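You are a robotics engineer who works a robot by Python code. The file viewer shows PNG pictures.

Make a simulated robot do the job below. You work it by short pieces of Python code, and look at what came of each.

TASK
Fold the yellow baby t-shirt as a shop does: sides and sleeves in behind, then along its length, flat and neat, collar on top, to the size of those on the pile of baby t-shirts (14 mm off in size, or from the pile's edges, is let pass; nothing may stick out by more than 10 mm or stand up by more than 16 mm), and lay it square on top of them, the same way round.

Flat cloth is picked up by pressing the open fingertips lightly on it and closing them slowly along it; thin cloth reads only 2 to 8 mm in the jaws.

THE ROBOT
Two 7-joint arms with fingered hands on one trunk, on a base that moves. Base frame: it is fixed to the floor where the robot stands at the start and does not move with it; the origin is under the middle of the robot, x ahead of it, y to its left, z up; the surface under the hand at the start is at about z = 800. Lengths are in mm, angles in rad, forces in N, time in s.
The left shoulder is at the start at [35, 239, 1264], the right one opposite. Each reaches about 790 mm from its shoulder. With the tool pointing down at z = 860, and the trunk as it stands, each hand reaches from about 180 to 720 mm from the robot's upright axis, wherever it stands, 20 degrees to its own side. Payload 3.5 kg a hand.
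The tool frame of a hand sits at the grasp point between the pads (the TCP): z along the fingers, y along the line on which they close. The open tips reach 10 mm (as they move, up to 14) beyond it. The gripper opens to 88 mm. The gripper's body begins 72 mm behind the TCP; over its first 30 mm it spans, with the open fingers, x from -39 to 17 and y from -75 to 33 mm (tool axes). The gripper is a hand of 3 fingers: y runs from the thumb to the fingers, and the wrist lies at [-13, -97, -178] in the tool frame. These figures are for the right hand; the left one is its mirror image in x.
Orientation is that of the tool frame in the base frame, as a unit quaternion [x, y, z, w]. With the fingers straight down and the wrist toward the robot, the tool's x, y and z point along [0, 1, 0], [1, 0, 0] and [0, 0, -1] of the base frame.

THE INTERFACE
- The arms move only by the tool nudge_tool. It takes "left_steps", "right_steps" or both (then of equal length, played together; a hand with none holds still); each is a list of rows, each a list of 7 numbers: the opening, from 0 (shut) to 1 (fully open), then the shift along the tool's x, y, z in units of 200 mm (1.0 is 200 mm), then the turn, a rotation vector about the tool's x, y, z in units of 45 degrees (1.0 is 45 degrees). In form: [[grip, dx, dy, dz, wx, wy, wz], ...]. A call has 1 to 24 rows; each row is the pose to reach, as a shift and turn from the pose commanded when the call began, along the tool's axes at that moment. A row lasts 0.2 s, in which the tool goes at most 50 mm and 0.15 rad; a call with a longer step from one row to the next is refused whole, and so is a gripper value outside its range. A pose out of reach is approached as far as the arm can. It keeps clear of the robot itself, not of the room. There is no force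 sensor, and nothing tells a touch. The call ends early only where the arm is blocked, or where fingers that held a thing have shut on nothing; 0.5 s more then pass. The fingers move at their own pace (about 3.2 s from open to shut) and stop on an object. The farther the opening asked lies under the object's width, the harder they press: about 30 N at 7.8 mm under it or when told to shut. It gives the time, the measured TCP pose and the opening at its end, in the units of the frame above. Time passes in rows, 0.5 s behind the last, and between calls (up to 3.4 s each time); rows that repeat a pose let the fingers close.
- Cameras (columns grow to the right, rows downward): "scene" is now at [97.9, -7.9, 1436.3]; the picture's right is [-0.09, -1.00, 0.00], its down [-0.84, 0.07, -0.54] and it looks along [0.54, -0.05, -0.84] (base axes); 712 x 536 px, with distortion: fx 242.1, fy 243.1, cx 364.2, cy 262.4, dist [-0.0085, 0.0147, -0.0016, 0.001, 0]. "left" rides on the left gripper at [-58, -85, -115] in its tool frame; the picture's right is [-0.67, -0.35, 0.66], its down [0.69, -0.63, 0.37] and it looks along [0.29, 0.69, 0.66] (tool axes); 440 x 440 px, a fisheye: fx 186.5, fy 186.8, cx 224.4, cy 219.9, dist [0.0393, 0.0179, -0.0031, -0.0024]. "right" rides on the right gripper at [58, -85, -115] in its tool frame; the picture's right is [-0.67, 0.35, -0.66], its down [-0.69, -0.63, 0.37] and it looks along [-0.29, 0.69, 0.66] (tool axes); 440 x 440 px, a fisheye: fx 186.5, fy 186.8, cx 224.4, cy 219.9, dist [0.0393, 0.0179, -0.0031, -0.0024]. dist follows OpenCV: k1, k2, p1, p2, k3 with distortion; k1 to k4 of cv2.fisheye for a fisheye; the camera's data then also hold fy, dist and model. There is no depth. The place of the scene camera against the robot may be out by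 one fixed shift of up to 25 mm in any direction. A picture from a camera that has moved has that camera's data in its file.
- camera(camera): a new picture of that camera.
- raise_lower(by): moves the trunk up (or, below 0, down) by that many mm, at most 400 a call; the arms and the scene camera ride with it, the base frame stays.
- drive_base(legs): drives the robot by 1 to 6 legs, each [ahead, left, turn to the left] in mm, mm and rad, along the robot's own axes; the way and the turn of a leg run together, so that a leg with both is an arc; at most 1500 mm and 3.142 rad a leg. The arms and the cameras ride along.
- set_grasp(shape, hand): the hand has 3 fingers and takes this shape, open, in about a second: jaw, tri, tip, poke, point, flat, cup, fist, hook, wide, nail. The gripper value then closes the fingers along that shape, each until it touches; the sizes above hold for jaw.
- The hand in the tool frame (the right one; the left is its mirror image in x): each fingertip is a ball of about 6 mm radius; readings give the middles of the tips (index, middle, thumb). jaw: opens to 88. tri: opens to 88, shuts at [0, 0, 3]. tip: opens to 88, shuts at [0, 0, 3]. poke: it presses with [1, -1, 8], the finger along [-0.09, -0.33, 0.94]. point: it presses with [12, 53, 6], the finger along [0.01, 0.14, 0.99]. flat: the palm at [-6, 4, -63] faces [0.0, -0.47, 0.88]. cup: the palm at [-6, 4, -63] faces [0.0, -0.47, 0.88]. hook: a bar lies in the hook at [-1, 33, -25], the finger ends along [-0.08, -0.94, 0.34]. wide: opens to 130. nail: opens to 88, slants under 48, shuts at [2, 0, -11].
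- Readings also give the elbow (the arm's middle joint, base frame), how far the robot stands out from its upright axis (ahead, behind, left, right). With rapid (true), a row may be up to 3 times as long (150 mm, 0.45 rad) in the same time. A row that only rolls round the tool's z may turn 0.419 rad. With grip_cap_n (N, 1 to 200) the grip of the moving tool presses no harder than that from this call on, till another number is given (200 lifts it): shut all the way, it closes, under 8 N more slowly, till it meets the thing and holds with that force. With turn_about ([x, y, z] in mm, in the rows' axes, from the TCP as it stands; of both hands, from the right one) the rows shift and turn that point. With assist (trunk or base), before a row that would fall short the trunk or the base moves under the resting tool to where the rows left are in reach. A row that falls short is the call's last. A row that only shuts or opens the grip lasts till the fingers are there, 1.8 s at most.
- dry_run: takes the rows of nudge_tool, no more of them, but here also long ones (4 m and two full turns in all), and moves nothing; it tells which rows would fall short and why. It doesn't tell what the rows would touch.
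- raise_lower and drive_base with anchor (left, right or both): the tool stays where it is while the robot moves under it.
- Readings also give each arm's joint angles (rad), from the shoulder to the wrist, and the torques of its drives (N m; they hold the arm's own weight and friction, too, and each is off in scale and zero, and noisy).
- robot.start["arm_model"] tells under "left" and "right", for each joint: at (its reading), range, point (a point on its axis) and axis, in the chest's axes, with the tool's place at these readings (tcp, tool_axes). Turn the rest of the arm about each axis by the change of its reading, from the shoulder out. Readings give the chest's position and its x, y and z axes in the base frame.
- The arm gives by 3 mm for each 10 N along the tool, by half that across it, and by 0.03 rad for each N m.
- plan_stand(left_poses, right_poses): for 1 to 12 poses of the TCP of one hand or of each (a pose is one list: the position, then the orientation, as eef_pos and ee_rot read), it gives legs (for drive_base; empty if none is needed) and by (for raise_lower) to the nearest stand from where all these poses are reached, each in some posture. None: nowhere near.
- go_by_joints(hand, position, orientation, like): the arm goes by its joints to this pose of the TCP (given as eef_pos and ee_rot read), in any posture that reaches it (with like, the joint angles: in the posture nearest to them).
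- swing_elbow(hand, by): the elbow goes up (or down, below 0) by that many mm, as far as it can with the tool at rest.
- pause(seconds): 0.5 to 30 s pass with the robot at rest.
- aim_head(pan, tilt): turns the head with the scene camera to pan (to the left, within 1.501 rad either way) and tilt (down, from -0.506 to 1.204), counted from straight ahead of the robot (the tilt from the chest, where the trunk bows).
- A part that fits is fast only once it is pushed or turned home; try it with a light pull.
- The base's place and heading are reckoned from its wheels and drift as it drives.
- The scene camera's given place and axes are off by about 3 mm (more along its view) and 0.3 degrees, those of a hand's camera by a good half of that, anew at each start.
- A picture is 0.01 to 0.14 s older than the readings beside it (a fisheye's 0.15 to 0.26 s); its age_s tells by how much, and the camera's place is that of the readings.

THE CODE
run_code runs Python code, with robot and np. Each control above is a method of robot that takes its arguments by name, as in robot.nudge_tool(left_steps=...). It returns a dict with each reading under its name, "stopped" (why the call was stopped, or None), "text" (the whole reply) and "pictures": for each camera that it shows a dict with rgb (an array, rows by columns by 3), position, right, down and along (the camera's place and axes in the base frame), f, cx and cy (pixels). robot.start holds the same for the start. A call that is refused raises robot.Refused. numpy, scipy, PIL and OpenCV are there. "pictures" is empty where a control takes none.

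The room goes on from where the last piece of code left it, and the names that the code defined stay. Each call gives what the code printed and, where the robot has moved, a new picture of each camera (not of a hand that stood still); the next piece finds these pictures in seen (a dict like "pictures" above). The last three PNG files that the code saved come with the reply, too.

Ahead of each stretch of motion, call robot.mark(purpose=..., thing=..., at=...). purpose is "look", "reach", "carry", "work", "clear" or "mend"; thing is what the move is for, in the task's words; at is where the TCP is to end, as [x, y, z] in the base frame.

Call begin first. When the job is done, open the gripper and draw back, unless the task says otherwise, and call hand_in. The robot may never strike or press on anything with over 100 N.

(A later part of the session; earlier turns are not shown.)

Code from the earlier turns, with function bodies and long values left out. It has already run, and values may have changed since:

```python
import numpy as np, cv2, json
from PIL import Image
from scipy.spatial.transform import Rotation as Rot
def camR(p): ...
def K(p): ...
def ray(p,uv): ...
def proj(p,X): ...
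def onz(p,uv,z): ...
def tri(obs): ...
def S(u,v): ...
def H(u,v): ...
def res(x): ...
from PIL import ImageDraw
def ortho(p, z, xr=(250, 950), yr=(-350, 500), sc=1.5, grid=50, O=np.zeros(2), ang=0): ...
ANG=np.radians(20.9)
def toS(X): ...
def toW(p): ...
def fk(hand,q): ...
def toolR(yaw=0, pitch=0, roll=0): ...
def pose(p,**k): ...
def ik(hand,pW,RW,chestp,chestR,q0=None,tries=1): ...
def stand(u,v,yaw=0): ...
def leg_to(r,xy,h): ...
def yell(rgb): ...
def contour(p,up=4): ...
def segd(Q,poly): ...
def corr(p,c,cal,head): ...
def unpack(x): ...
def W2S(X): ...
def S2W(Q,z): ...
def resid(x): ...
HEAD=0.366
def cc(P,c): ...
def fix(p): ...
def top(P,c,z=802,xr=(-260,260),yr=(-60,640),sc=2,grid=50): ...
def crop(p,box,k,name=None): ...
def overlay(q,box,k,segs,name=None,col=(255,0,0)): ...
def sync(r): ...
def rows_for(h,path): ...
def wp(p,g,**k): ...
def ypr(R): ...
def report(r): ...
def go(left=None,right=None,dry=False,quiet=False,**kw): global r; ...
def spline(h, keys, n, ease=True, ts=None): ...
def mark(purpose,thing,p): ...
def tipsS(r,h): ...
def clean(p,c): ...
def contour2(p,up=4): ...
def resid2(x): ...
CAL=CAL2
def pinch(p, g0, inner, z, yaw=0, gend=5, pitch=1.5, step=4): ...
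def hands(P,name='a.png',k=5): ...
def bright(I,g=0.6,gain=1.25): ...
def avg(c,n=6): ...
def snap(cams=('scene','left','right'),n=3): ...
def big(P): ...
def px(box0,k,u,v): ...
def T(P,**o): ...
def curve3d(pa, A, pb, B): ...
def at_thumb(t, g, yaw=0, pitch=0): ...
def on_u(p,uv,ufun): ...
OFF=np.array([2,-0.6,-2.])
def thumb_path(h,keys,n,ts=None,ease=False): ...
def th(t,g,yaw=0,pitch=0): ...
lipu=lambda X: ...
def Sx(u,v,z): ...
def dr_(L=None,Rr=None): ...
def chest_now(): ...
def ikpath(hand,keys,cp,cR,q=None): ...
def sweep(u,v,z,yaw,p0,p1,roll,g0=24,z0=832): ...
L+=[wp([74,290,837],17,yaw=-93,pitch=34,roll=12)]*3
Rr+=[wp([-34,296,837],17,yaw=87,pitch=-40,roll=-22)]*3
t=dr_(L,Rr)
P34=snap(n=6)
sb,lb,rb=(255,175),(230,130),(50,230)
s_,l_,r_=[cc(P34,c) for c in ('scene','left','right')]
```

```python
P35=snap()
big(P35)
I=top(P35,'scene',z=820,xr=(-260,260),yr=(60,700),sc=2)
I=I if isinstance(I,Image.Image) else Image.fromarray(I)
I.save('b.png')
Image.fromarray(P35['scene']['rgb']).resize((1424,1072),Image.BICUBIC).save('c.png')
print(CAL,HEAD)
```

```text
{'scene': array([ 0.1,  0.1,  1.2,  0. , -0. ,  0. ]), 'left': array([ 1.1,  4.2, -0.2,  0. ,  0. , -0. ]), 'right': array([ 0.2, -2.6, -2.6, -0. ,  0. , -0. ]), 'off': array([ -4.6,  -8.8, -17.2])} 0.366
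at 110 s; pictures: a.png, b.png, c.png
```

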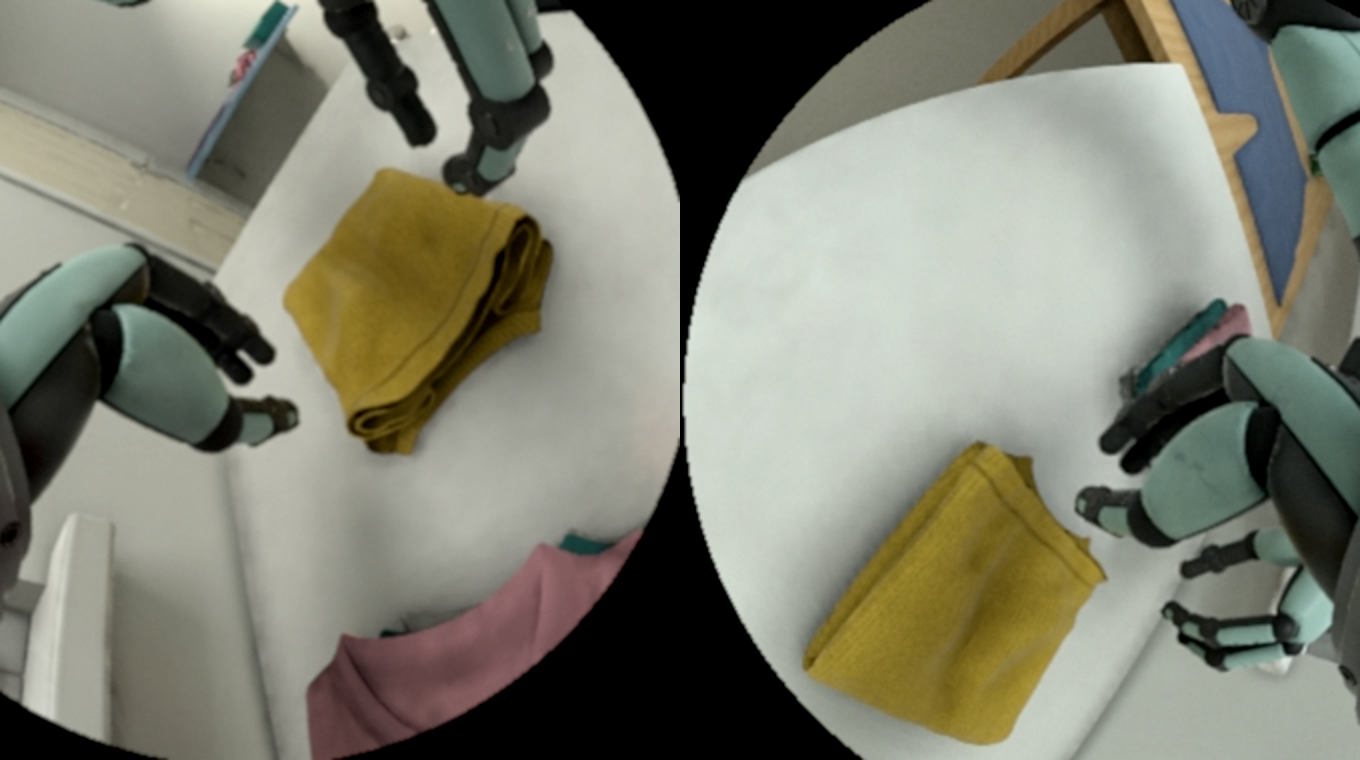

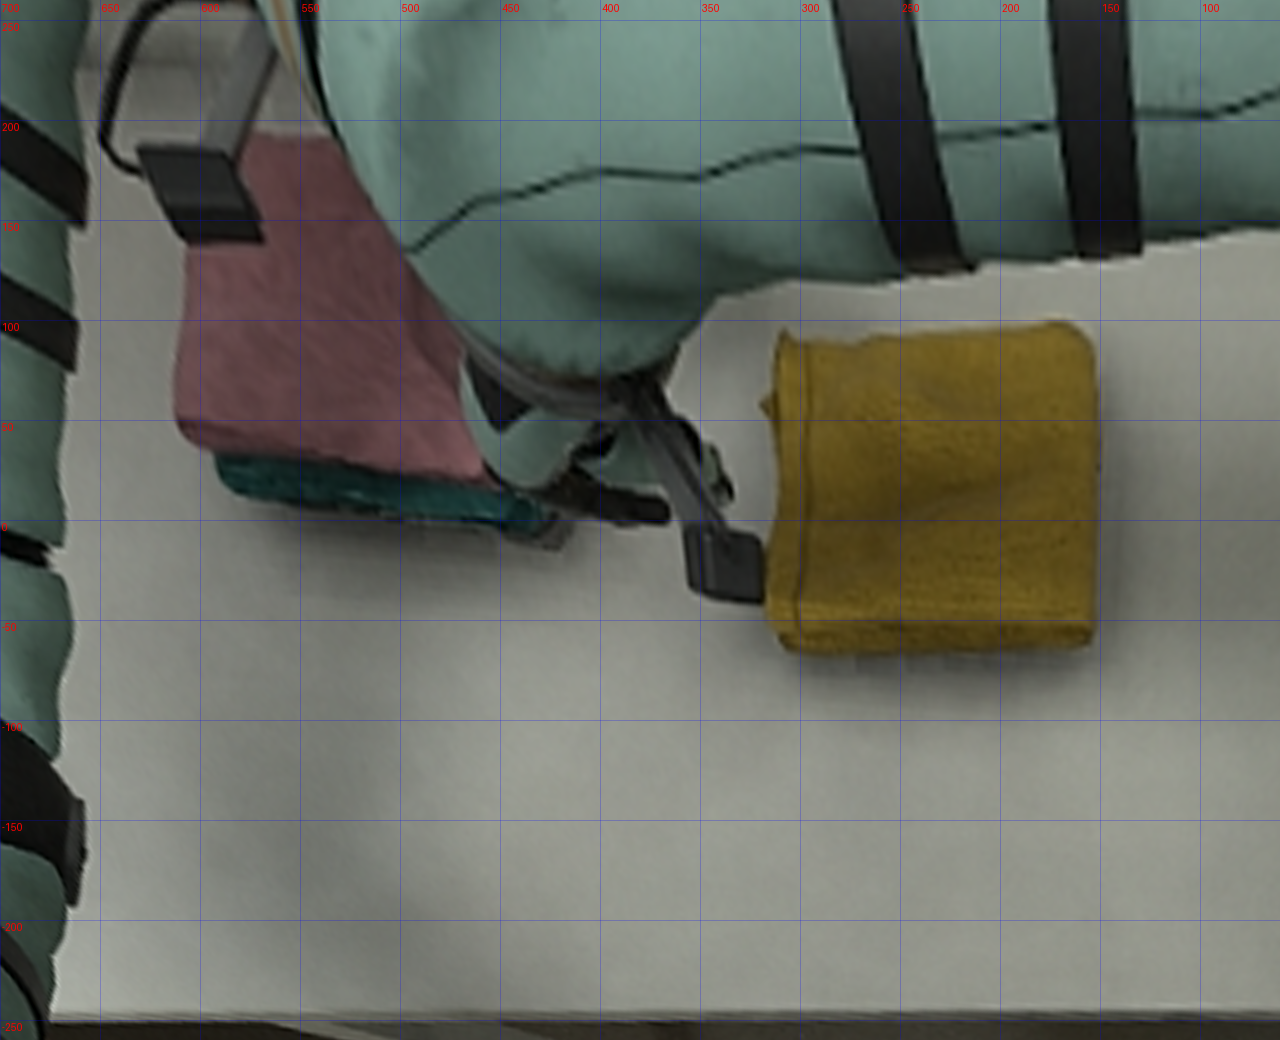

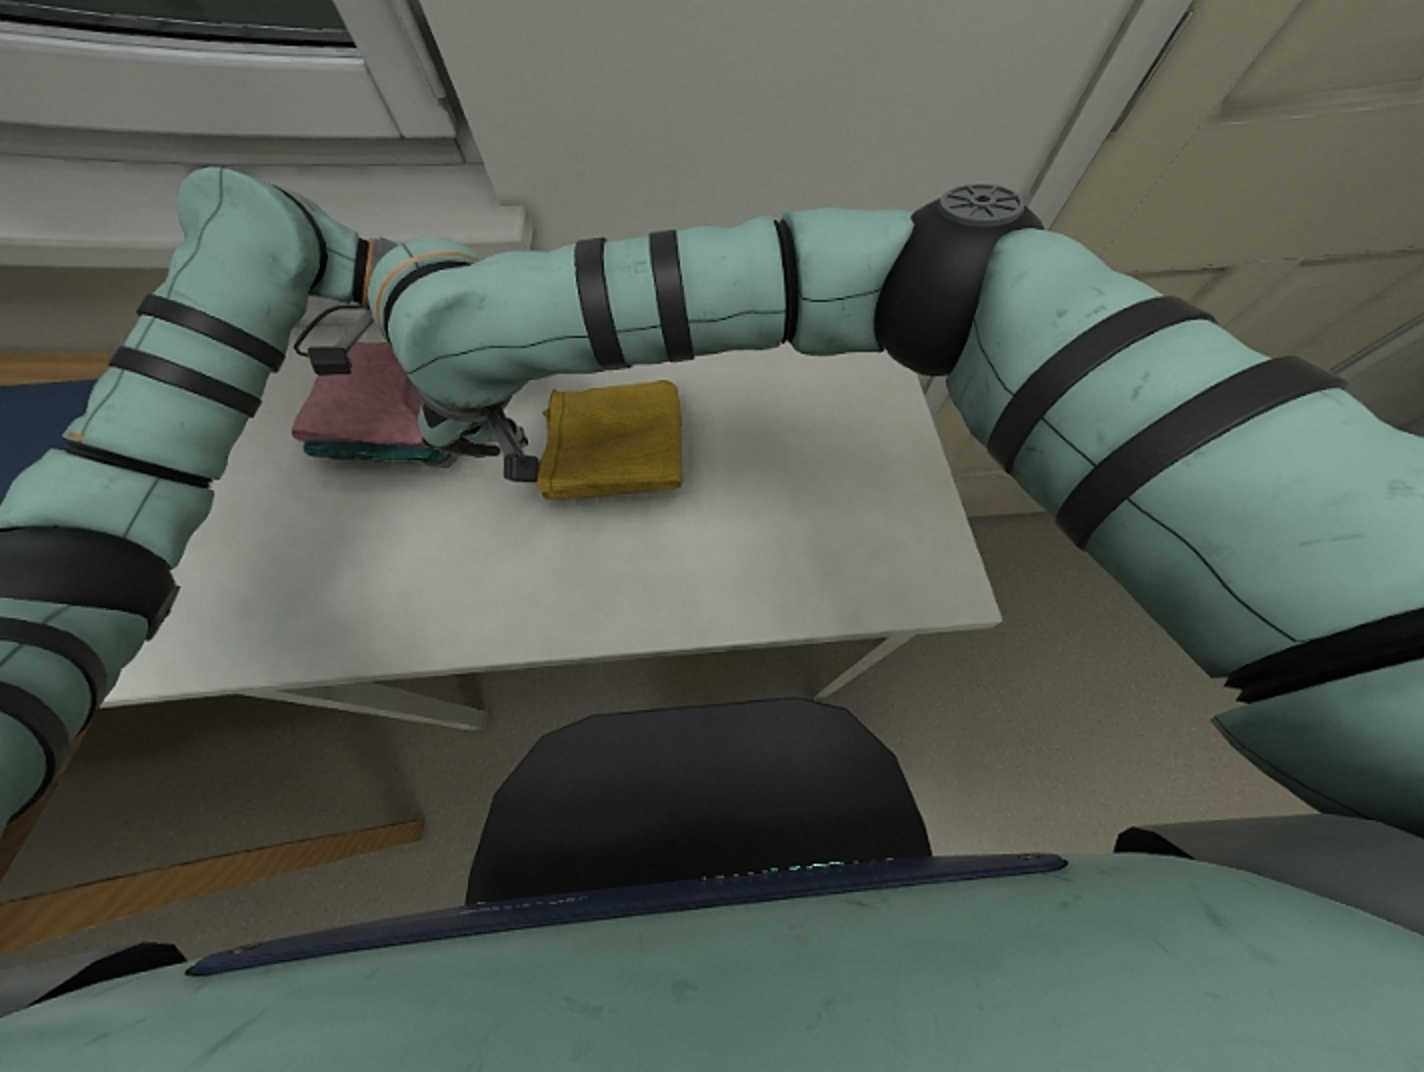

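```python
names=[k for k in globals() if k.startswith('P') and isinstance(globals()[k],dict) and 'scene' in globals()[k]]
for k in names:
    p=globals()[k]['scene']; print(k,toS(p['position']).round(),np.round(p['along'],2))
p=robot.start['pictures']['scene']
Image.fromarray(p['rgb']).resize((1424,1072),Image.BICUBIC).save('a.png')
I=top(P35,'scene',z=0,xr=(-900,300),yr=(-400,1400),sc=0.7,grid=100); I.save('b.png')
```

```text
P0 [-472.  390. 1436.] [ 0.5 -0.1 -0.8]
P [-348.  138. 1312.] [ 0.4  0.1 -0.9]
P1 [-429.  373. 1312.] [ 0.5 -0.1 -0.9]
P2 [-348.  138. 1312.] [ 0.4  0.1 -0.9]
P3 [-348.  138. 1312.] [ 0.4  0.1 -0.9]
P4 [-348.  140. 1312.] [ 0.4  0.1 -0.9]
P5 [-349.  140. 1312.] [ 0.4  0.1 -0.9]
P6 [-349.  140. 1312.] [ 0.4  0.1 -0.9]
P7 [-349.  140. 1312.] [ 0.4  0.1 -0.9]
P8 [-350.  140. 1312.] [ 0.4  0.1 -0.9]
P9 [-351.  140. 1313.] [ 0.4  0.1 -0.9]
P10 [-350.  140. 1313.] [ 0.4  0.1 -0.9]
P11 [-351.  140. 1312.] [ 0.4  0.1 -0.9]
P12 [-350.  140. 1313.] [ 0.4  0.1 -0.9]
P13 [-351.  140. 1312.] [ 0.4  0.1 -0.9]
P14 [-351.  140. 1312.] [ 0.4  0.1 -0.9]
P16 [-351.  140. 1313.] [ 0.4  0.1 -0.9]
P17 [-350.  140. 1312.] [ 0.4  0.1 -0.9]
P18 [-349.  139. 1312.] [ 0.4  0.1 -0.9]
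P19 [-349.  140. 1313.] [ 0.4  0.1 -0.9]
P20 [-348.  140. 1312.] [ 0.4  0.1 -0.9]
P21 [-350.  140. 1312.] [ 0.4  0.1 -0.9]
P22 [-350.  140. 1312.] [ 0.4  0.1 -0.9]
P23 [-352.  140. 1312.] [ 0.4  0.1 -0.9]
P24 [-352.  140. 1313.] [ 0.4  0.1 -0.9]
P25 [-351.  139. 1312.] [ 0.4  0.1 -0.9]
P26 [-351.  139. 1312.] [ 0.4  0.1 -0.9]
P27 [-351.  139. 1312.] [ 0.4  0.1 -0.9]
P28 [-348.  140. 1312.] [ 0.4  0.1 -0.9]
P29 [-350.  140. 1313.] [ 0.4  0.1 -0.9]
P30 [-349.  138. 1312.] [ 0.4  0.1 -0.9]
P31 [-350.  138. 1312.] [ 0.4  0.1 -0.9]
P32 [-349.  138. 1312.] [ 0.4  0.1 -0.9]
P33 [-349.  142. 1313.] [ 0.4  0.1 -0.9]
P34 [-348.  141. 1312.] [ 0.4  0.1 -0.9]
P35 [-348.  141. 1312.] [ 0.4  0.1 -0.9]
at 110 s; pictures: a.png, b.png
```

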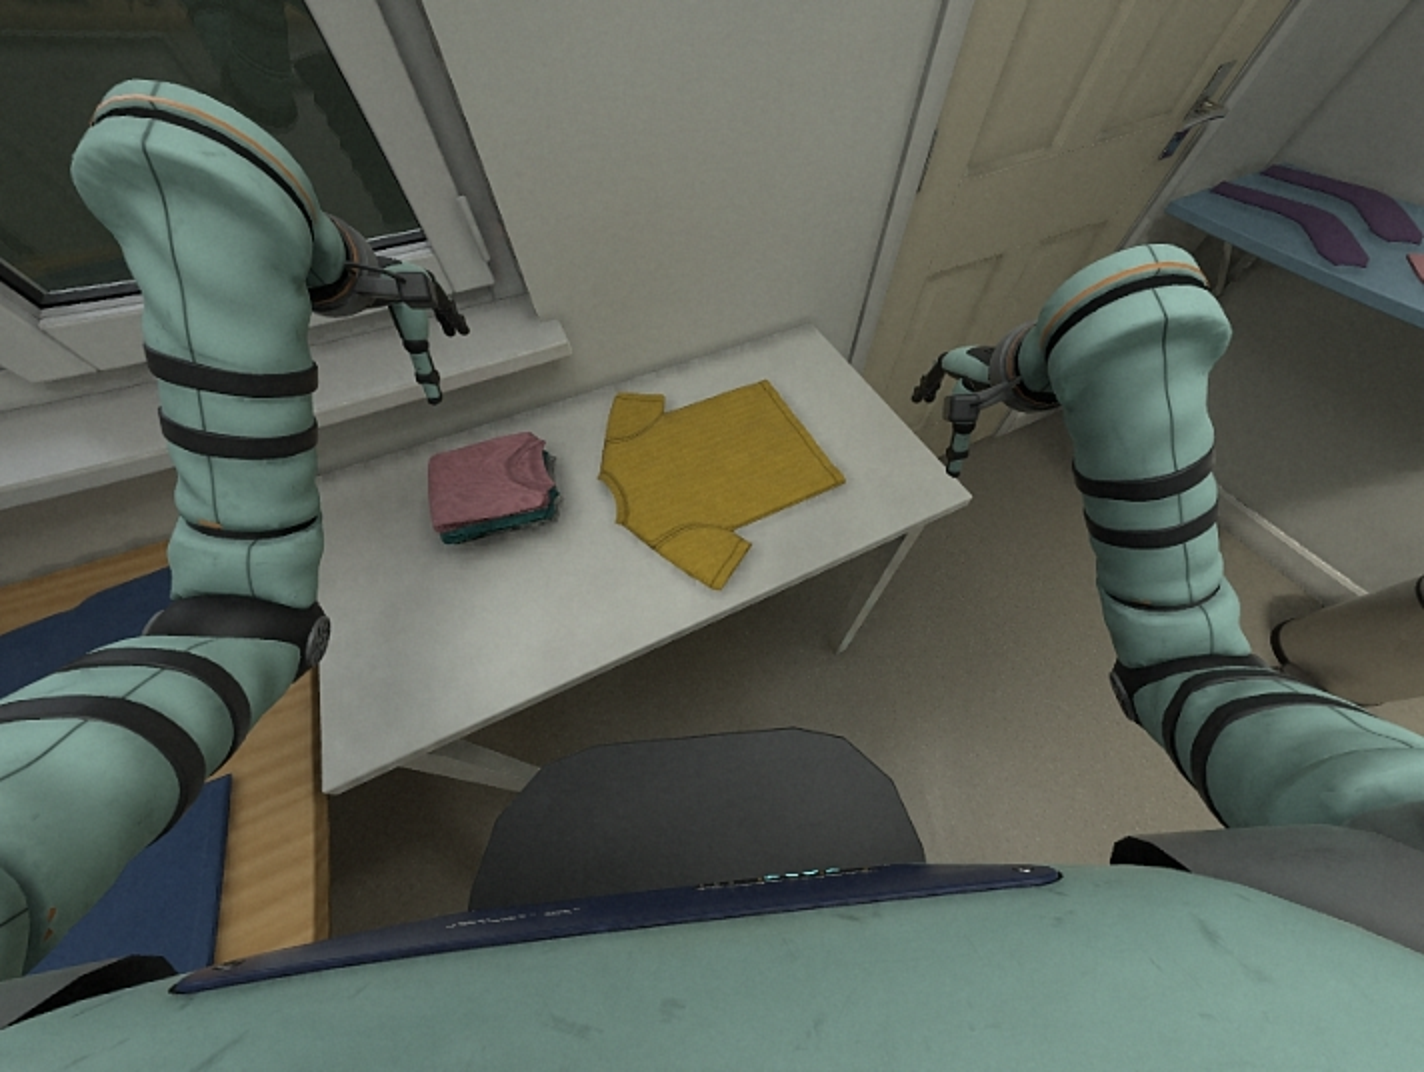

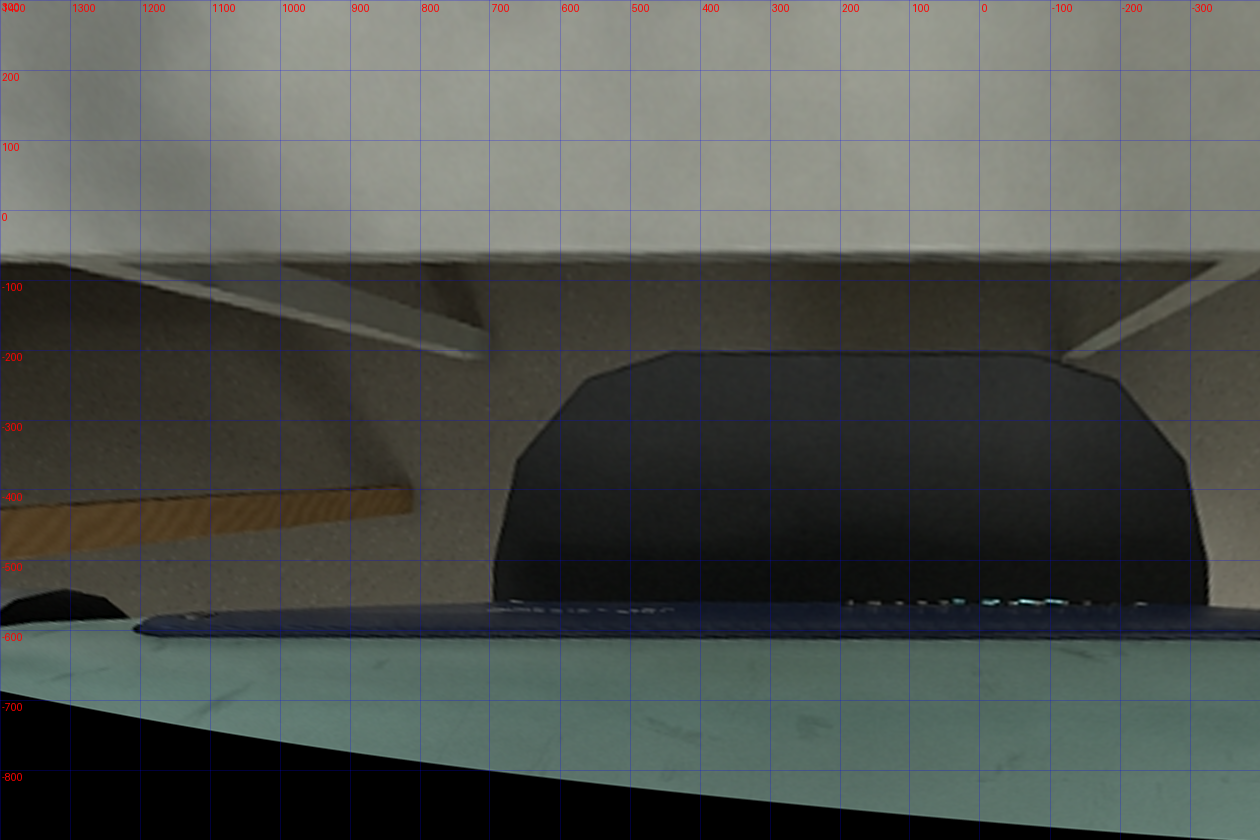

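```python
print(OFF)
def tipsT(h,g):
    s=1 if h=='right' else -1
    return np.array([[5*s,g/2+5.7,4.2],[-9*s,g/2+5.7,3.4],[0,-g/2-7,2.5]])
RS=Rot.from_euler('z',-ANG).as_matrix()
def tipsS(h,k):
    R=RS@toolR(yaw=k[4],pitch=k[5],roll=k[6]); return np.array(k[:3])+tipsT(h,k[3])@R.T
def partsS(h,k):
    s=1 if h=='right' else -1
    R=RS@toolR(yaw=k[4],pitch=k[5],roll=k[6]); f=lambda p:(np.array(k[:3])+R@np.array(p,float)).round()
    return dict(cam=f([58*s,-85,-115]),c1=f([17*s,-75,-72]),c2=f([-39*s,-75,-72]),c3=f([17*s,33,-72]),wrist=f([-13*s,-97,-178]))
for h,k in (('right',(-37,160,835,34,87,25,-15)),('right',(-37,172,812,6,87,36,-15)),('left',(71,160,835,34,-93,-25,15)),('left',(71,172,812,6,-93,-36,15))):
    print(h,k,tipsS(h,k).round(1).tolist(),partsS(h,k))
L=spline('left',[(70,230,885,30,-92,-10,14),(71,152,856,38,-91,-28,15)],9)
Rr=spline('right',[(-42,230,880,30,88,10,-18),(-37,150,848,36,89,26,-15)],9)
print(dr_(L,Rr))
# lay-down for several stands (targets shifted instead of the base)
for bu,bv in ((-493,450),(-493,490),(-470,430),(-470,470),(-470,500)):
    du,dv=-493-bu,145-bv
    Lk=[(125,420,1015,0,-95,10,15),(135,500,960,0,-95,35,15),(144,560,862,0,-95,38,15),(148,610,890,20,-95,38,15)]
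    Rk=[(18,430,1015,0,85,-10,-15),(28,510,960,0,85,-35,-15),(37,570,862,0,85,-38,-15),(41,620,890,20,85,-38,-15)]
    sh=lambda K:[(k[0]+du,k[1]+dv)+k[2:] for k in K]
    L2=[wp(k[:3],k[3],yaw=k[4],pitch=k[5],roll=k[6]) for k in sh(Lk)]; R2=[wp(k[:3],k[3],yaw=k[4],pitch=k[5],roll=k[6]) for k in sh(Rk)]
    print(bu,bv,dr_(L2,R2)[:600])
```

```text
[ 2.  -0.6 -2. ]
right (-37, 160, 835, 34, 87, 25, -15) [[-39.5, 183.0, 839.7], [-26.3, 180.4, 843.7], [-37.4, 139.3, 822.7]] {'cam': array([-129.,   47.,  886.]), 'c1': array([-77.,  66., 862.]), 'c2': array([-23.,  58., 875.]), 'c3': array([-72., 164., 908.]), 'wrist': array([-79.,  -0., 953.])}
right (-37, 172, 812, 6, 87, 36, -15) [[-40.2, 182.4, 812.8], [-27.0, 179.1, 816.3], [-36.7, 165.3, 804.2]] {'cam': array([-129.,   51.,  840.]), 'c1': array([-77.,  75., 821.]), 'c2': array([-24.,  64., 832.]), 'c3': array([-73., 162., 884.]), 'wrist': array([-80.,  -8., 897.])}
left (71, 160, 835, 34, -93, -25, 15) [[66.3, 141.9, 820.6], [79.5, 139.4, 824.5], [72.8, 182.7, 843.0]] {'cam': array([-13., 201., 958.]), 'c1': array([ 38., 202., 926.]), 'c2': array([ 92., 193., 939.]), 'c3': array([ 33., 104., 880.]), 'wrist': array([  38.,  176., 1035.])}
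left (71, 172, 812, 6, -93, -36, 15) [[67.1, 168.3, 802.6], [80.2, 165.0, 806.1], [72.1, 181.5, 815.9]] {'cam': array([-14., 189., 940.]), 'c1': array([ 37., 196., 909.]), 'c2': array([ 91., 185., 921.]), 'c3': array([ 33., 109., 845.]), 'wrist': array([  36.,  149., 1011.])}
every row is in reach
-493 450 right hand would fall short: row 4 (row 4: the arm would meet the robot's body; short by 56.0 mm and 0.0 rad; no clear posture reaches the last pose from here; it does with the base 71.0 mm ahead and 71.0 to the left; it does with the tool turned by [0.401, -0.122, 0.297] rad about the base axes; with assist the robot looks for a place from which the rows are in reach)
-493 490 right hand would fall short: row 4 (row 4: the arm would meet the robot's body; short by 10.0 mm and 0.0 rad; the last pose is in reach with the trunk moved by -150.0 mm; with assist the robot looks for a place from which the rows are in reach)
-470 430 right hand would fall short: row 3, 4 (row 3: the arm would meet the robot's body; short by 5.0 mm and 0.0 rad; no clear posture reaches the last pose from here; it does with the base 71.0 mm ahead and 71.0 to the left; it does with the tool turned by [0.401, -0.122, 0.297] rad about the base axes; with assist the robot looks for a place from which the rows are in reach)
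-470 470 right hand would fall short: row 4 (row 4: the arm would meet the robot's body; short by 13.0 mm and 0.0 rad; the last pose is in reach with the trunk moved by -50.0 mm; with assist the robot looks for a place from which the rows are in reach)
-470 500 every row is in reach
at 110 s; pictures: scene
```

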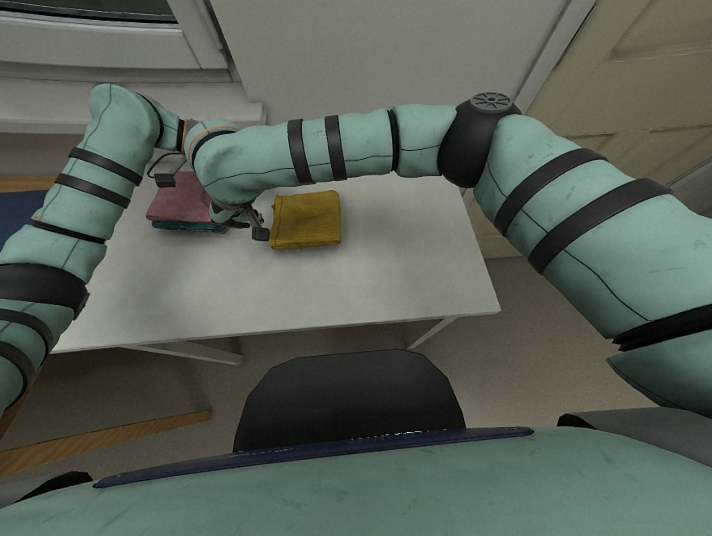

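```python
L=spline('left',[(70,220,890,31,-92,-12,14),(71,154,856,40,-91,-27,15)],9)
Rr=spline('right',[(-41,220,882,30,88,11,-18),(-37,152,846,38,89,24,-15)],9)
for a,b in zip(L,Rr):
    print(tipsS('left',list(toS(a[0]))+[a[2]]+list(ypr(a[1]))).round()[:,1:].tolist(),tipsS('right',list(toS(b[0]))+[b[2]]+list(ypr(b[1]))).round()[:,1:].tolist())
t=dr_(L,Rr); print(t)
if t.startswith('every row'):
    mark('reach','fold end of the folded yellow t-shirt',[17,168,815])
    go(L,Rr)
    P36=snap(); big(P36)
    top(P36,'scene',z=820,xr=(-150,250),yr=(60,650),sc=2).save('b.png')
```

```text
[[288.0, 897.0], [289.0, 901.0], [319.0, 893.0]] [[323.0, 890.0], [324.0, 896.0], [293.0, 899.0]]
[[272.0, 895.0], [272.0, 899.0], [306.0, 894.0]] [[308.0, 890.0], [308.0, 896.0], [275.0, 897.0]]
[[251.0, 892.0], [251.0, 896.0], [288.0, 894.0]] [[289.0, 888.0], [289.0, 894.0], [253.0, 892.0]]
[[227.0, 887.0], [226.0, 891.0], [267.0, 893.0]] [[267.0, 885.0], [266.0, 890.0], [228.0, 885.0]]
[[203.0, 881.0], [201.0, 885.0], [244.0, 892.0]] [[244.0, 881.0], [243.0, 886.0], [202.0, 876.0]]
[[179.0, 872.0], [178.0, 876.0], [223.0, 888.0]] [[222.0, 875.0], [220.0, 879.0], [177.0, 866.0]]
[[159.0, 859.0], [157.0, 863.0], [204.0, 880.0]] [[202.0, 866.0], [200.0, 870.0], [156.0, 853.0]]
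[[144.0, 847.0], [142.0, 851.0], [189.0, 872.0]] [[187.0, 857.0], [185.0, 861.0], [140.0, 841.0]]
[[134.0, 840.0], [131.0, 843.0], [179.0, 866.0]] [[177.0, 851.0], [175.0, 855.0], [129.0, 833.0]]
every row is in reach
["left joints allow a turn about the tool's z of: [0.698, -1.571]", "right joints allow a turn about the tool's z of: [0.0, 0.0]"]
t 112.8 stopped None chest z 1148.6
left S [ 69.3 154.1 858.1] cmd [ 71. 154. 856.] ypr [-90.7 -27.1  15.3] open 37.6 q [1.26, 0.32, -0.92, 1.23, 1.5, -1.71, -0.2]
    tips [[65.6, 133.1, 841.9], [79.4, 131.1, 845.2], [70.8, 178.9, 867.1]] tool [[-4.6, 26.1, 3.8], [9.7, 26.3, 3.8], [0.2, -26.2, 3.5]] tq [13.73, 3.52, 6.46, 3.72, 0.14, 0.11, -0.04]
right S [-38.9 152.7 848.1] cmd [-37. 152. 846.] ypr [ 89.   23.9 -14.8] open 38.0 q [1.11, 0.87, -1.33, 1.85, 1.54, -0.29, -0.53]
    tips [[-42.6, 177.3, 854.1], [-28.9, 175.8, 857.8], [-39.0, 131.0, 835.9]] tool [[5.2, 24.9, 3.2], [-9.1, 25.2, 3.0], [0.3, -24.8, 2.3]] tq [11.97, 3.9, 4.9, 1.68, -0.04, 0.31, 0.06]
at 113 s; pictures: scene, right, left, a.png, b.png
```

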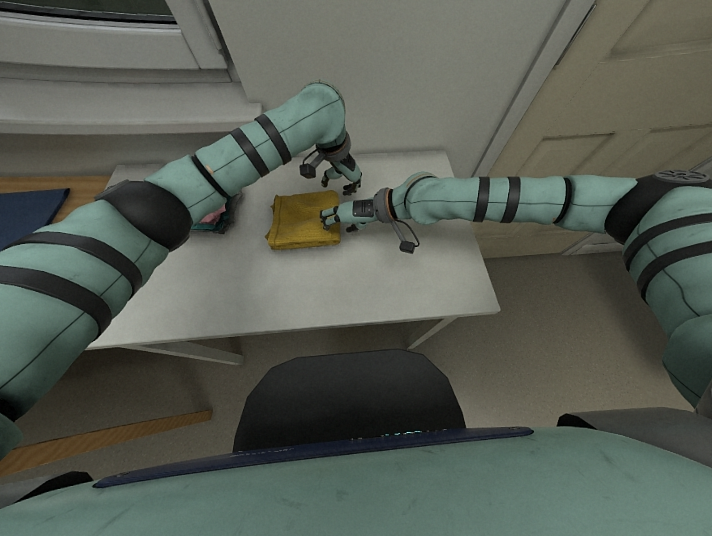

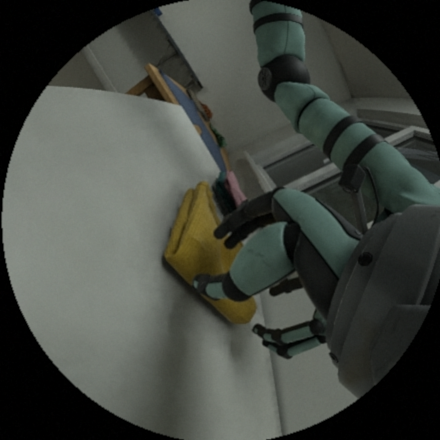

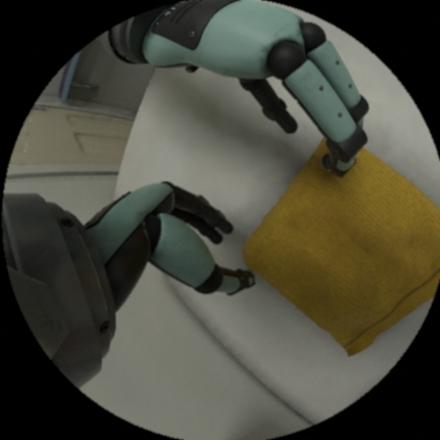

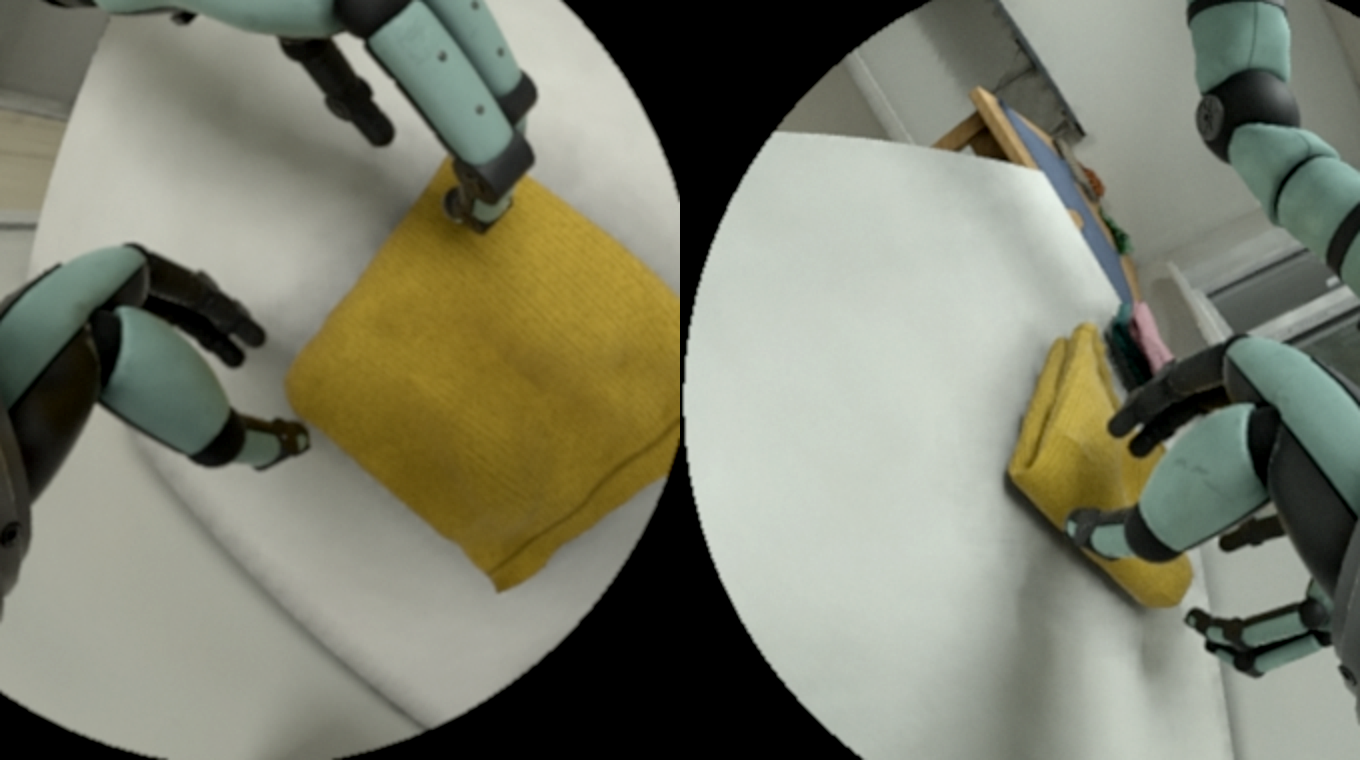

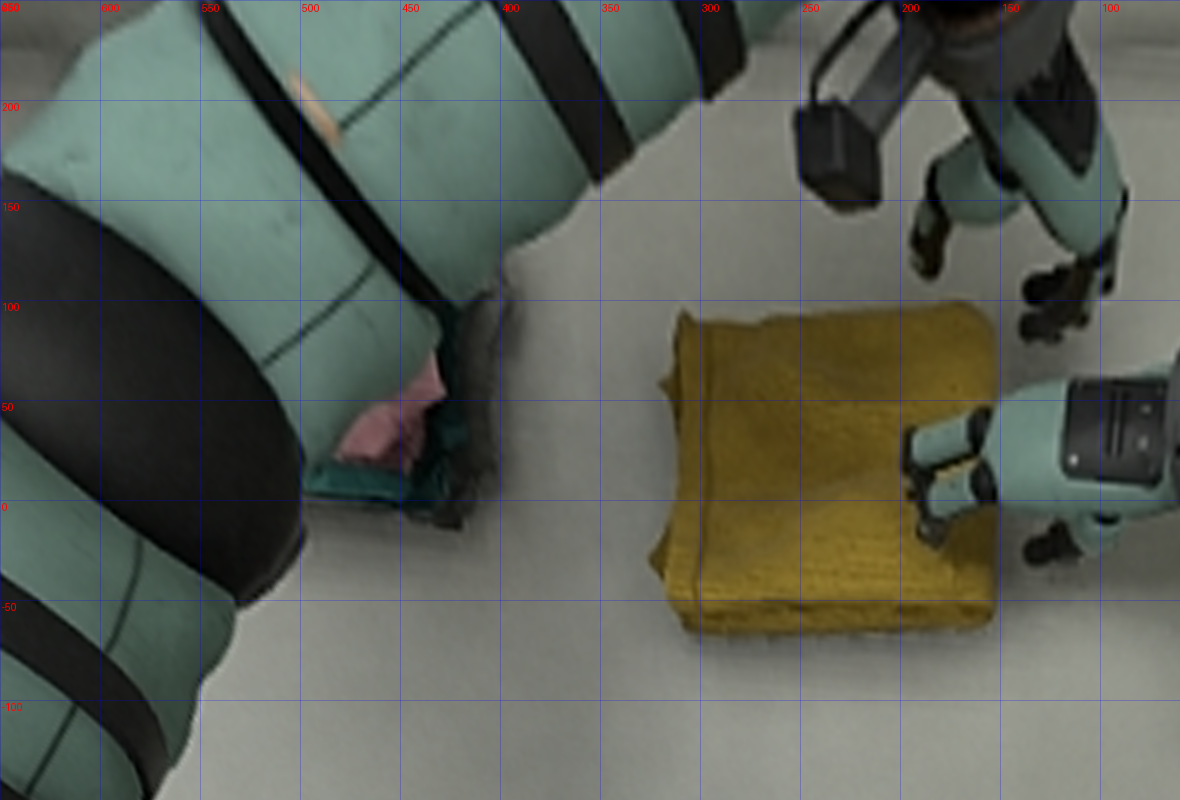

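```python
def level(P,c,target,fov=60,W=1300,H=700):
    p=fix(cc(P,c)); C=p['position']; a=toW(target)-C; a/=np.linalg.norm(a)
    rt=np.cross(a,[0,0,1.]); rt/=np.linalg.norm(rt); dn=np.cross(a,rt); f=W/2/np.tan(np.radians(fov/2))
    X,Y=np.meshgrid((np.arange(W)-W/2)/f,(np.arange(H)-H/2)/f)
    D=a+X[...,None]*rt+Y[...,None]*dn
    uv=proj(p,(C+300*D).reshape(-1,3)).reshape(H,W,2).astype(np.float32)
    im=cv2.remap(p['rgb'],uv[...,0],uv[...,1],cv2.INTER_CUBIC)
    pr=lambda s:(lambda d:(W/2+f*(d@rt)/(d@a),H/2+f*(d@dn)/(d@a)))(toW(s)-C)
    return Image.fromarray(im),pr,uv
I,pr,uvR=level(P36,'right',[-20,175,820],fov=75)
I=Image.fromarray(np.asarray(bright(I,.75,1.4))); d=ImageDraw.Draw(I)
for v,z,col in ((152,800,'blue'),(165,800,'cyan'),(152,815,'red')):
    d.line([pr([-58,v,z]),pr([92,v+2,z])],fill=col)
for u in (-58,-37,0,40,71,92): d.line([pr([u,152,800]),pr([u,152,803])],fill='blue')
I.save('a.png')
I,pr,uvL=level(P36,'scene',[17,175,820],fov=30); Image.fromarray(np.asarray(bright(I,.75,1.4))).save('b.png')
print([j['range'] for j in robot.start['arm_model']['right']['joints']] if 'joints' in robot.start['arm_model']['right'] else robot.start['arm_model']['right'])
```

```text
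{'at': [0.39671, 0.55589, -0.02251, 2.29249, 1.43815, -2.44276, 1.41599], 'range': [[-1.15192, 2.96706], [-0.40143, 2.56563], [-2.56563, 2.56563], [0.03491, 2.51327], [-2.86234, 2.86234], [-2.86234, 2.86234], [-3.00197, 3.00197]], 'point': [[37.2, -172.7, 1.2], [44.9, -239.7, 2.7], [78.8, -285.3, -67.5], [184.7, -388.1, -220.8], [251.1, -356.8, -159.2], [337.7, -272.4, -6.9], [372.5, -272.3, -49.5]], 'axis': [[-0.0007, -0.9553, 0.2957], [-0.9215, -0.1143, -0.3711], [0.3755, -0.5057, -0.7767], [-0.0782, -0.8523, 0.5171], [0.4451, 0.4343, 0.7831], [0.9793, -0.1306, 0.1545], [0.633, 0.0014, -0.7741]], 'slides': [False, False, False, False, False, False, False], 'tcp': [441.5, -259.5, -180.8], 'tool_axes': [[-0.0028, 1.0, -0.0005], [0.9992, 0.0029, 0.0397], [0.0397, -0.0004, -0.9992]]}
at 113 s; pictures: a.png, b.png
```

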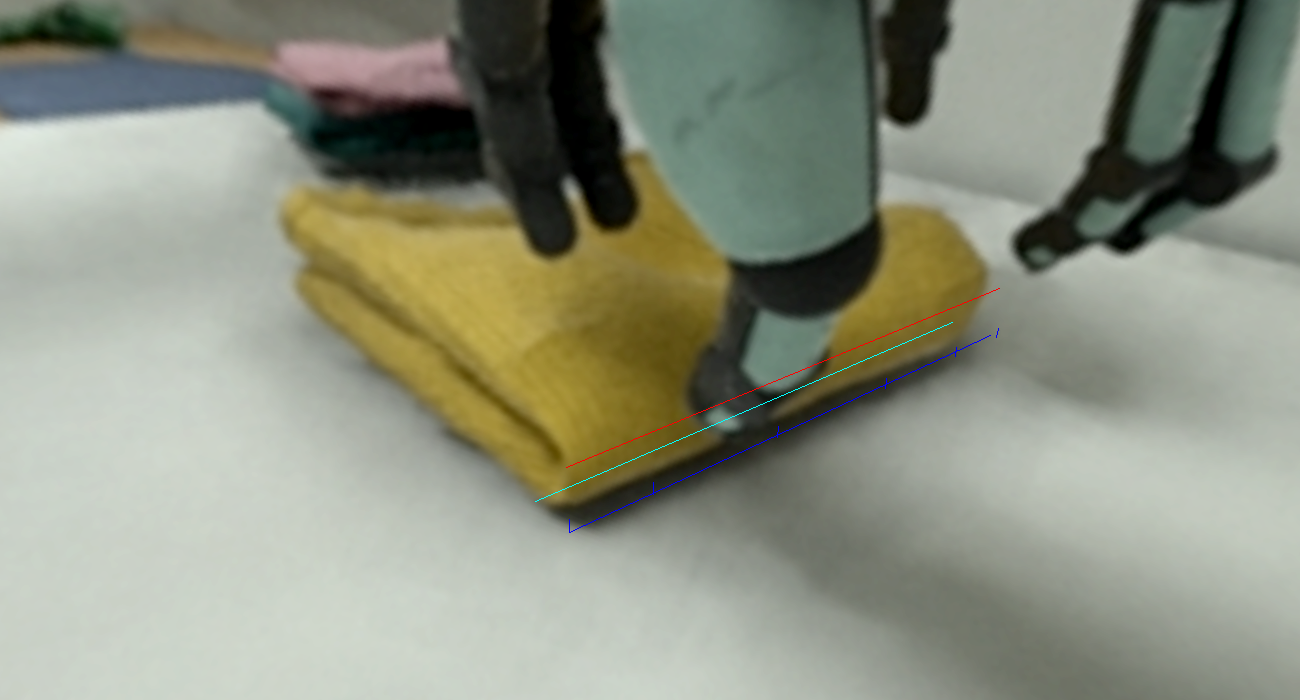

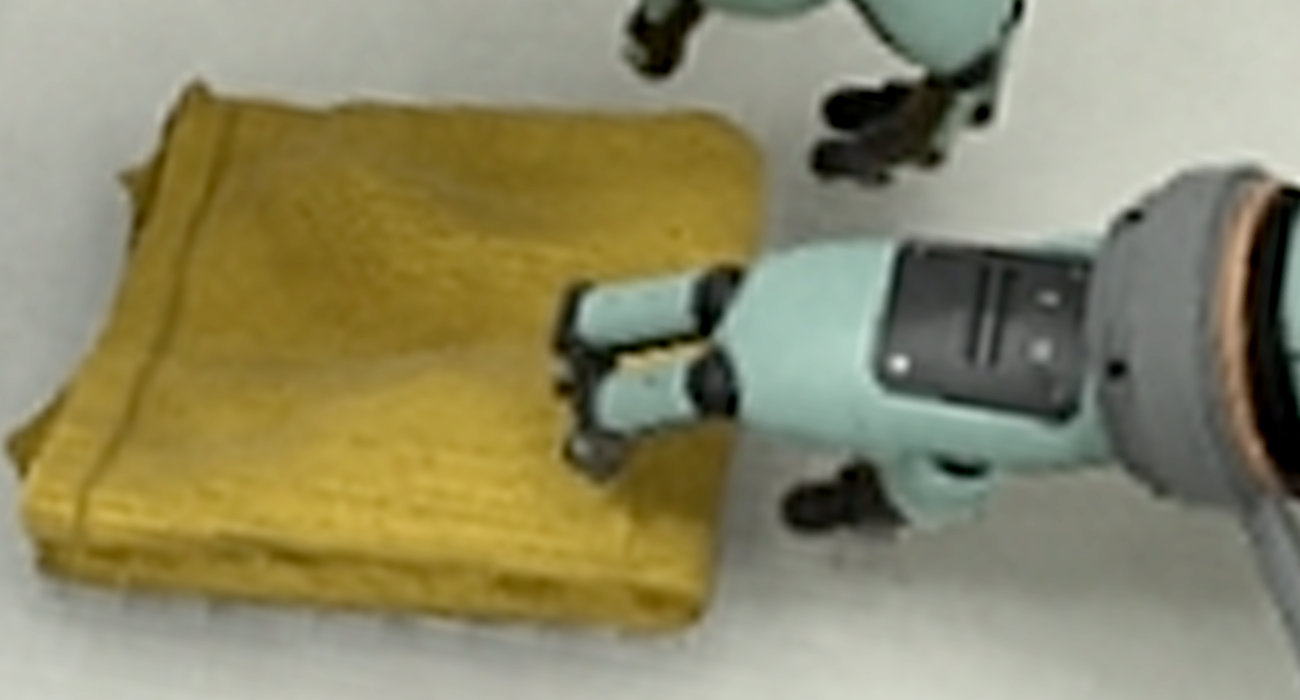

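```python
def key_low(h,u,vl,zl,g,yaw,pitch,roll,gc=None):
    k=[u,0,0,g,yaw,pitch,roll]; t=tipsS(h,k); low=t[:2] if pitch<0 else t[2:]
    k[1]=vl-low[:,1].mean(); k[2]=zl-low[:,2].min()
    return k if gc is None else k[:3]+[gc]+k[4:], tipsS(h,k)
def W(k): return wp(np.array(k[:3],float)+OFF,k[3],yaw=k[4],pitch=k[5],roll=k[6])
seq=[(133,832,42,-30),(135,819,43,-32),(137,810,43,-33),(139,806.5,42,-33),(143,806,38,-33),(147.5,806,33.5,-33),(152,806,29,-33.5),(156.5,806,24.5,-34.5),(161,806,20,-36),(165,806.3,16,-38),(168.5,806.6,12.5,-40)]
L=[]
for i,(vl,zl,g,p) in enumerate(seq):
    k,t=key_low('left',69 if i==0 else 68,vl,zl,g,-91,p,15); L.append(W(k)); print(np.round(k,1),t.round(1).tolist())
for vl,zl,g,p in [(171,807,9,-41),(172.5,807.5,7,-42),(172.5,807.5,7,-42),(172.5,807.5,7,-42)]:
    k,t=key_low('left',68,vl,zl,g,-91,p,15,gc=0); L.append(W(k)); print(np.round(k,1),t.round(1).tolist())
kL=k
t=dr_(L,None); print(t)
if t.startswith('every row'):
    mark('reach','far corner of the fold end of the yellow t-shirt',kL[:3])
    go(L,None,grip_cap_n=14)
    P37=snap(); big(P37)
    I,pr,uvR=level(P37,'right',[0,175,820],fov=75); Image.fromarray(np.asarray(bright(I,.75,1.4))).save('b.png')
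    I,pr,uvL=level(P37,'scene',[17,205,820],fov=30); Image.fromarray(np.asarray(bright(I,.75,1.4))).save('c.png')
```

```text
[ 69.  154.6 850.   42.  -91.  -30.   15. ] [[64.9, 134.2, 832.0], [78.2, 131.8, 835.8], [70.1, 180.0, 861.9]]
[ 68.  156.4 838.   43.  -91.  -32.   15. ] [[63.9, 136.3, 819.0], [77.2, 133.7, 822.7], [69.1, 181.9, 851.0]]
[ 68.  158.1 829.3  43.  -91.  -33.   15. ] [[63.9, 138.3, 810.0], [77.2, 135.7, 813.7], [69.1, 183.3, 842.8]]
[ 68.  159.7 825.5  42.  -91.  -33.   15. ] [[63.9, 140.3, 806.5], [77.2, 137.7, 810.2], [69.1, 184.5, 838.8]]
[ 68.  162.  823.9  38.  -91.  -33.   15. ] [[63.9, 144.3, 806.0], [77.2, 141.7, 809.7], [69.1, 185.2, 836.1]]
[ 68.  164.7 822.7  33.5 -91.  -33.   15. ] [[64.0, 148.8, 806.0], [77.3, 146.2, 809.7], [69.0, 185.9, 833.6]]
[ 68.  167.2 821.6  29.  -91.  -33.5  15. ] [[64.0, 153.3, 806.0], [77.3, 150.7, 809.7], [69.0, 186.4, 831.5]]
[ 68.  169.6 820.6  24.5 -91.  -34.5  15. ] [[64.1, 157.9, 806.0], [77.3, 155.1, 809.6], [68.9, 186.8, 829.5]]
[ 68.  171.9 819.6  20.  -91.  -36.   15. ] [[64.1, 162.4, 806.0], [77.4, 159.6, 809.6], [68.9, 187.1, 827.6]]
[ 68.  173.9 819.   16.  -91.  -38.   15. ] [[64.1, 166.5, 806.3], [77.4, 163.5, 809.8], [68.9, 187.2, 826.3]]
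[ 68.  175.7 818.4  12.5 -91.  -40.   15. ] [[64.2, 170.0, 806.6], [77.4, 167.0, 810.0], [68.9, 187.4, 825.0]]
[ 68.  176.7 817.7   0.  -91.  -41.   15. ] [[64.2, 172.6, 807.0], [77.4, 169.4, 810.3], [68.8, 186.9, 823.5]]
[ 68.  177.3 817.6   0.  -91.  -42.   15. ] [[64.2, 174.1, 807.5], [77.5, 170.9, 810.8], [68.8, 186.7, 822.9]]
[ 68.  177.3 817.6   0.  -91.  -42.   15. ] [[64.2, 174.1, 807.5], [77.5, 170.9, 810.8], [68.8, 186.7, 822.9]]
[ 68.  177.3 817.6   0.  -91.  -42.   15. ] [[64.2, 174.1, 807.5], [77.5, 170.9, 810.8], [68.8, 186.7, 822.9]]
every row is in reach
["left joints allow a turn about the tool's z of: [0.524, -0.698]"]
t 115.9 stopped None chest z 1148.6
left S [ 68.5 177.2 817.9] cmd [ 70.  176.7 815.6] ypr [-90.6 -41.7  15.4] open 9.6 q [1.28, 0.24, -1.04, 1.07, 1.43, -1.8, -0.18]
    tips [[63.9, 174.2, 810.0], [77.7, 170.8, 811.4], [66.6, 184.2, 822.7]] tool [[-5.5, 7.5, 2.5], [8.7, 9.0, 3.1], [-2.2, -8.4, 0.5]] tq [13.29, 3.55, 5.65, 3.07, 0.03, -0.03, -0.04]
right S [-39.  152.6 848.2] cmd [-37. 152. 846.] ypr [ 89.   23.9 -14.8] open 38.0 q [1.11, 0.87, -1.33, 1.85, 1.54, -0.29, -0.53]
    tips [[-42.8, 177.2, 854.2], [-29.1, 175.7, 857.9], [-39.1, 130.8, 836.0]] tool [[5.2, 24.9, 3.2], [-9.1, 25.2, 3.0], [0.3, -24.8, 2.3]] tq [12.21, 4.14, 4.78, 1.51, 0.0, 0.36, 0.04]
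at 116 s; pictures: scene, left, a.png, b.png, c.png
```

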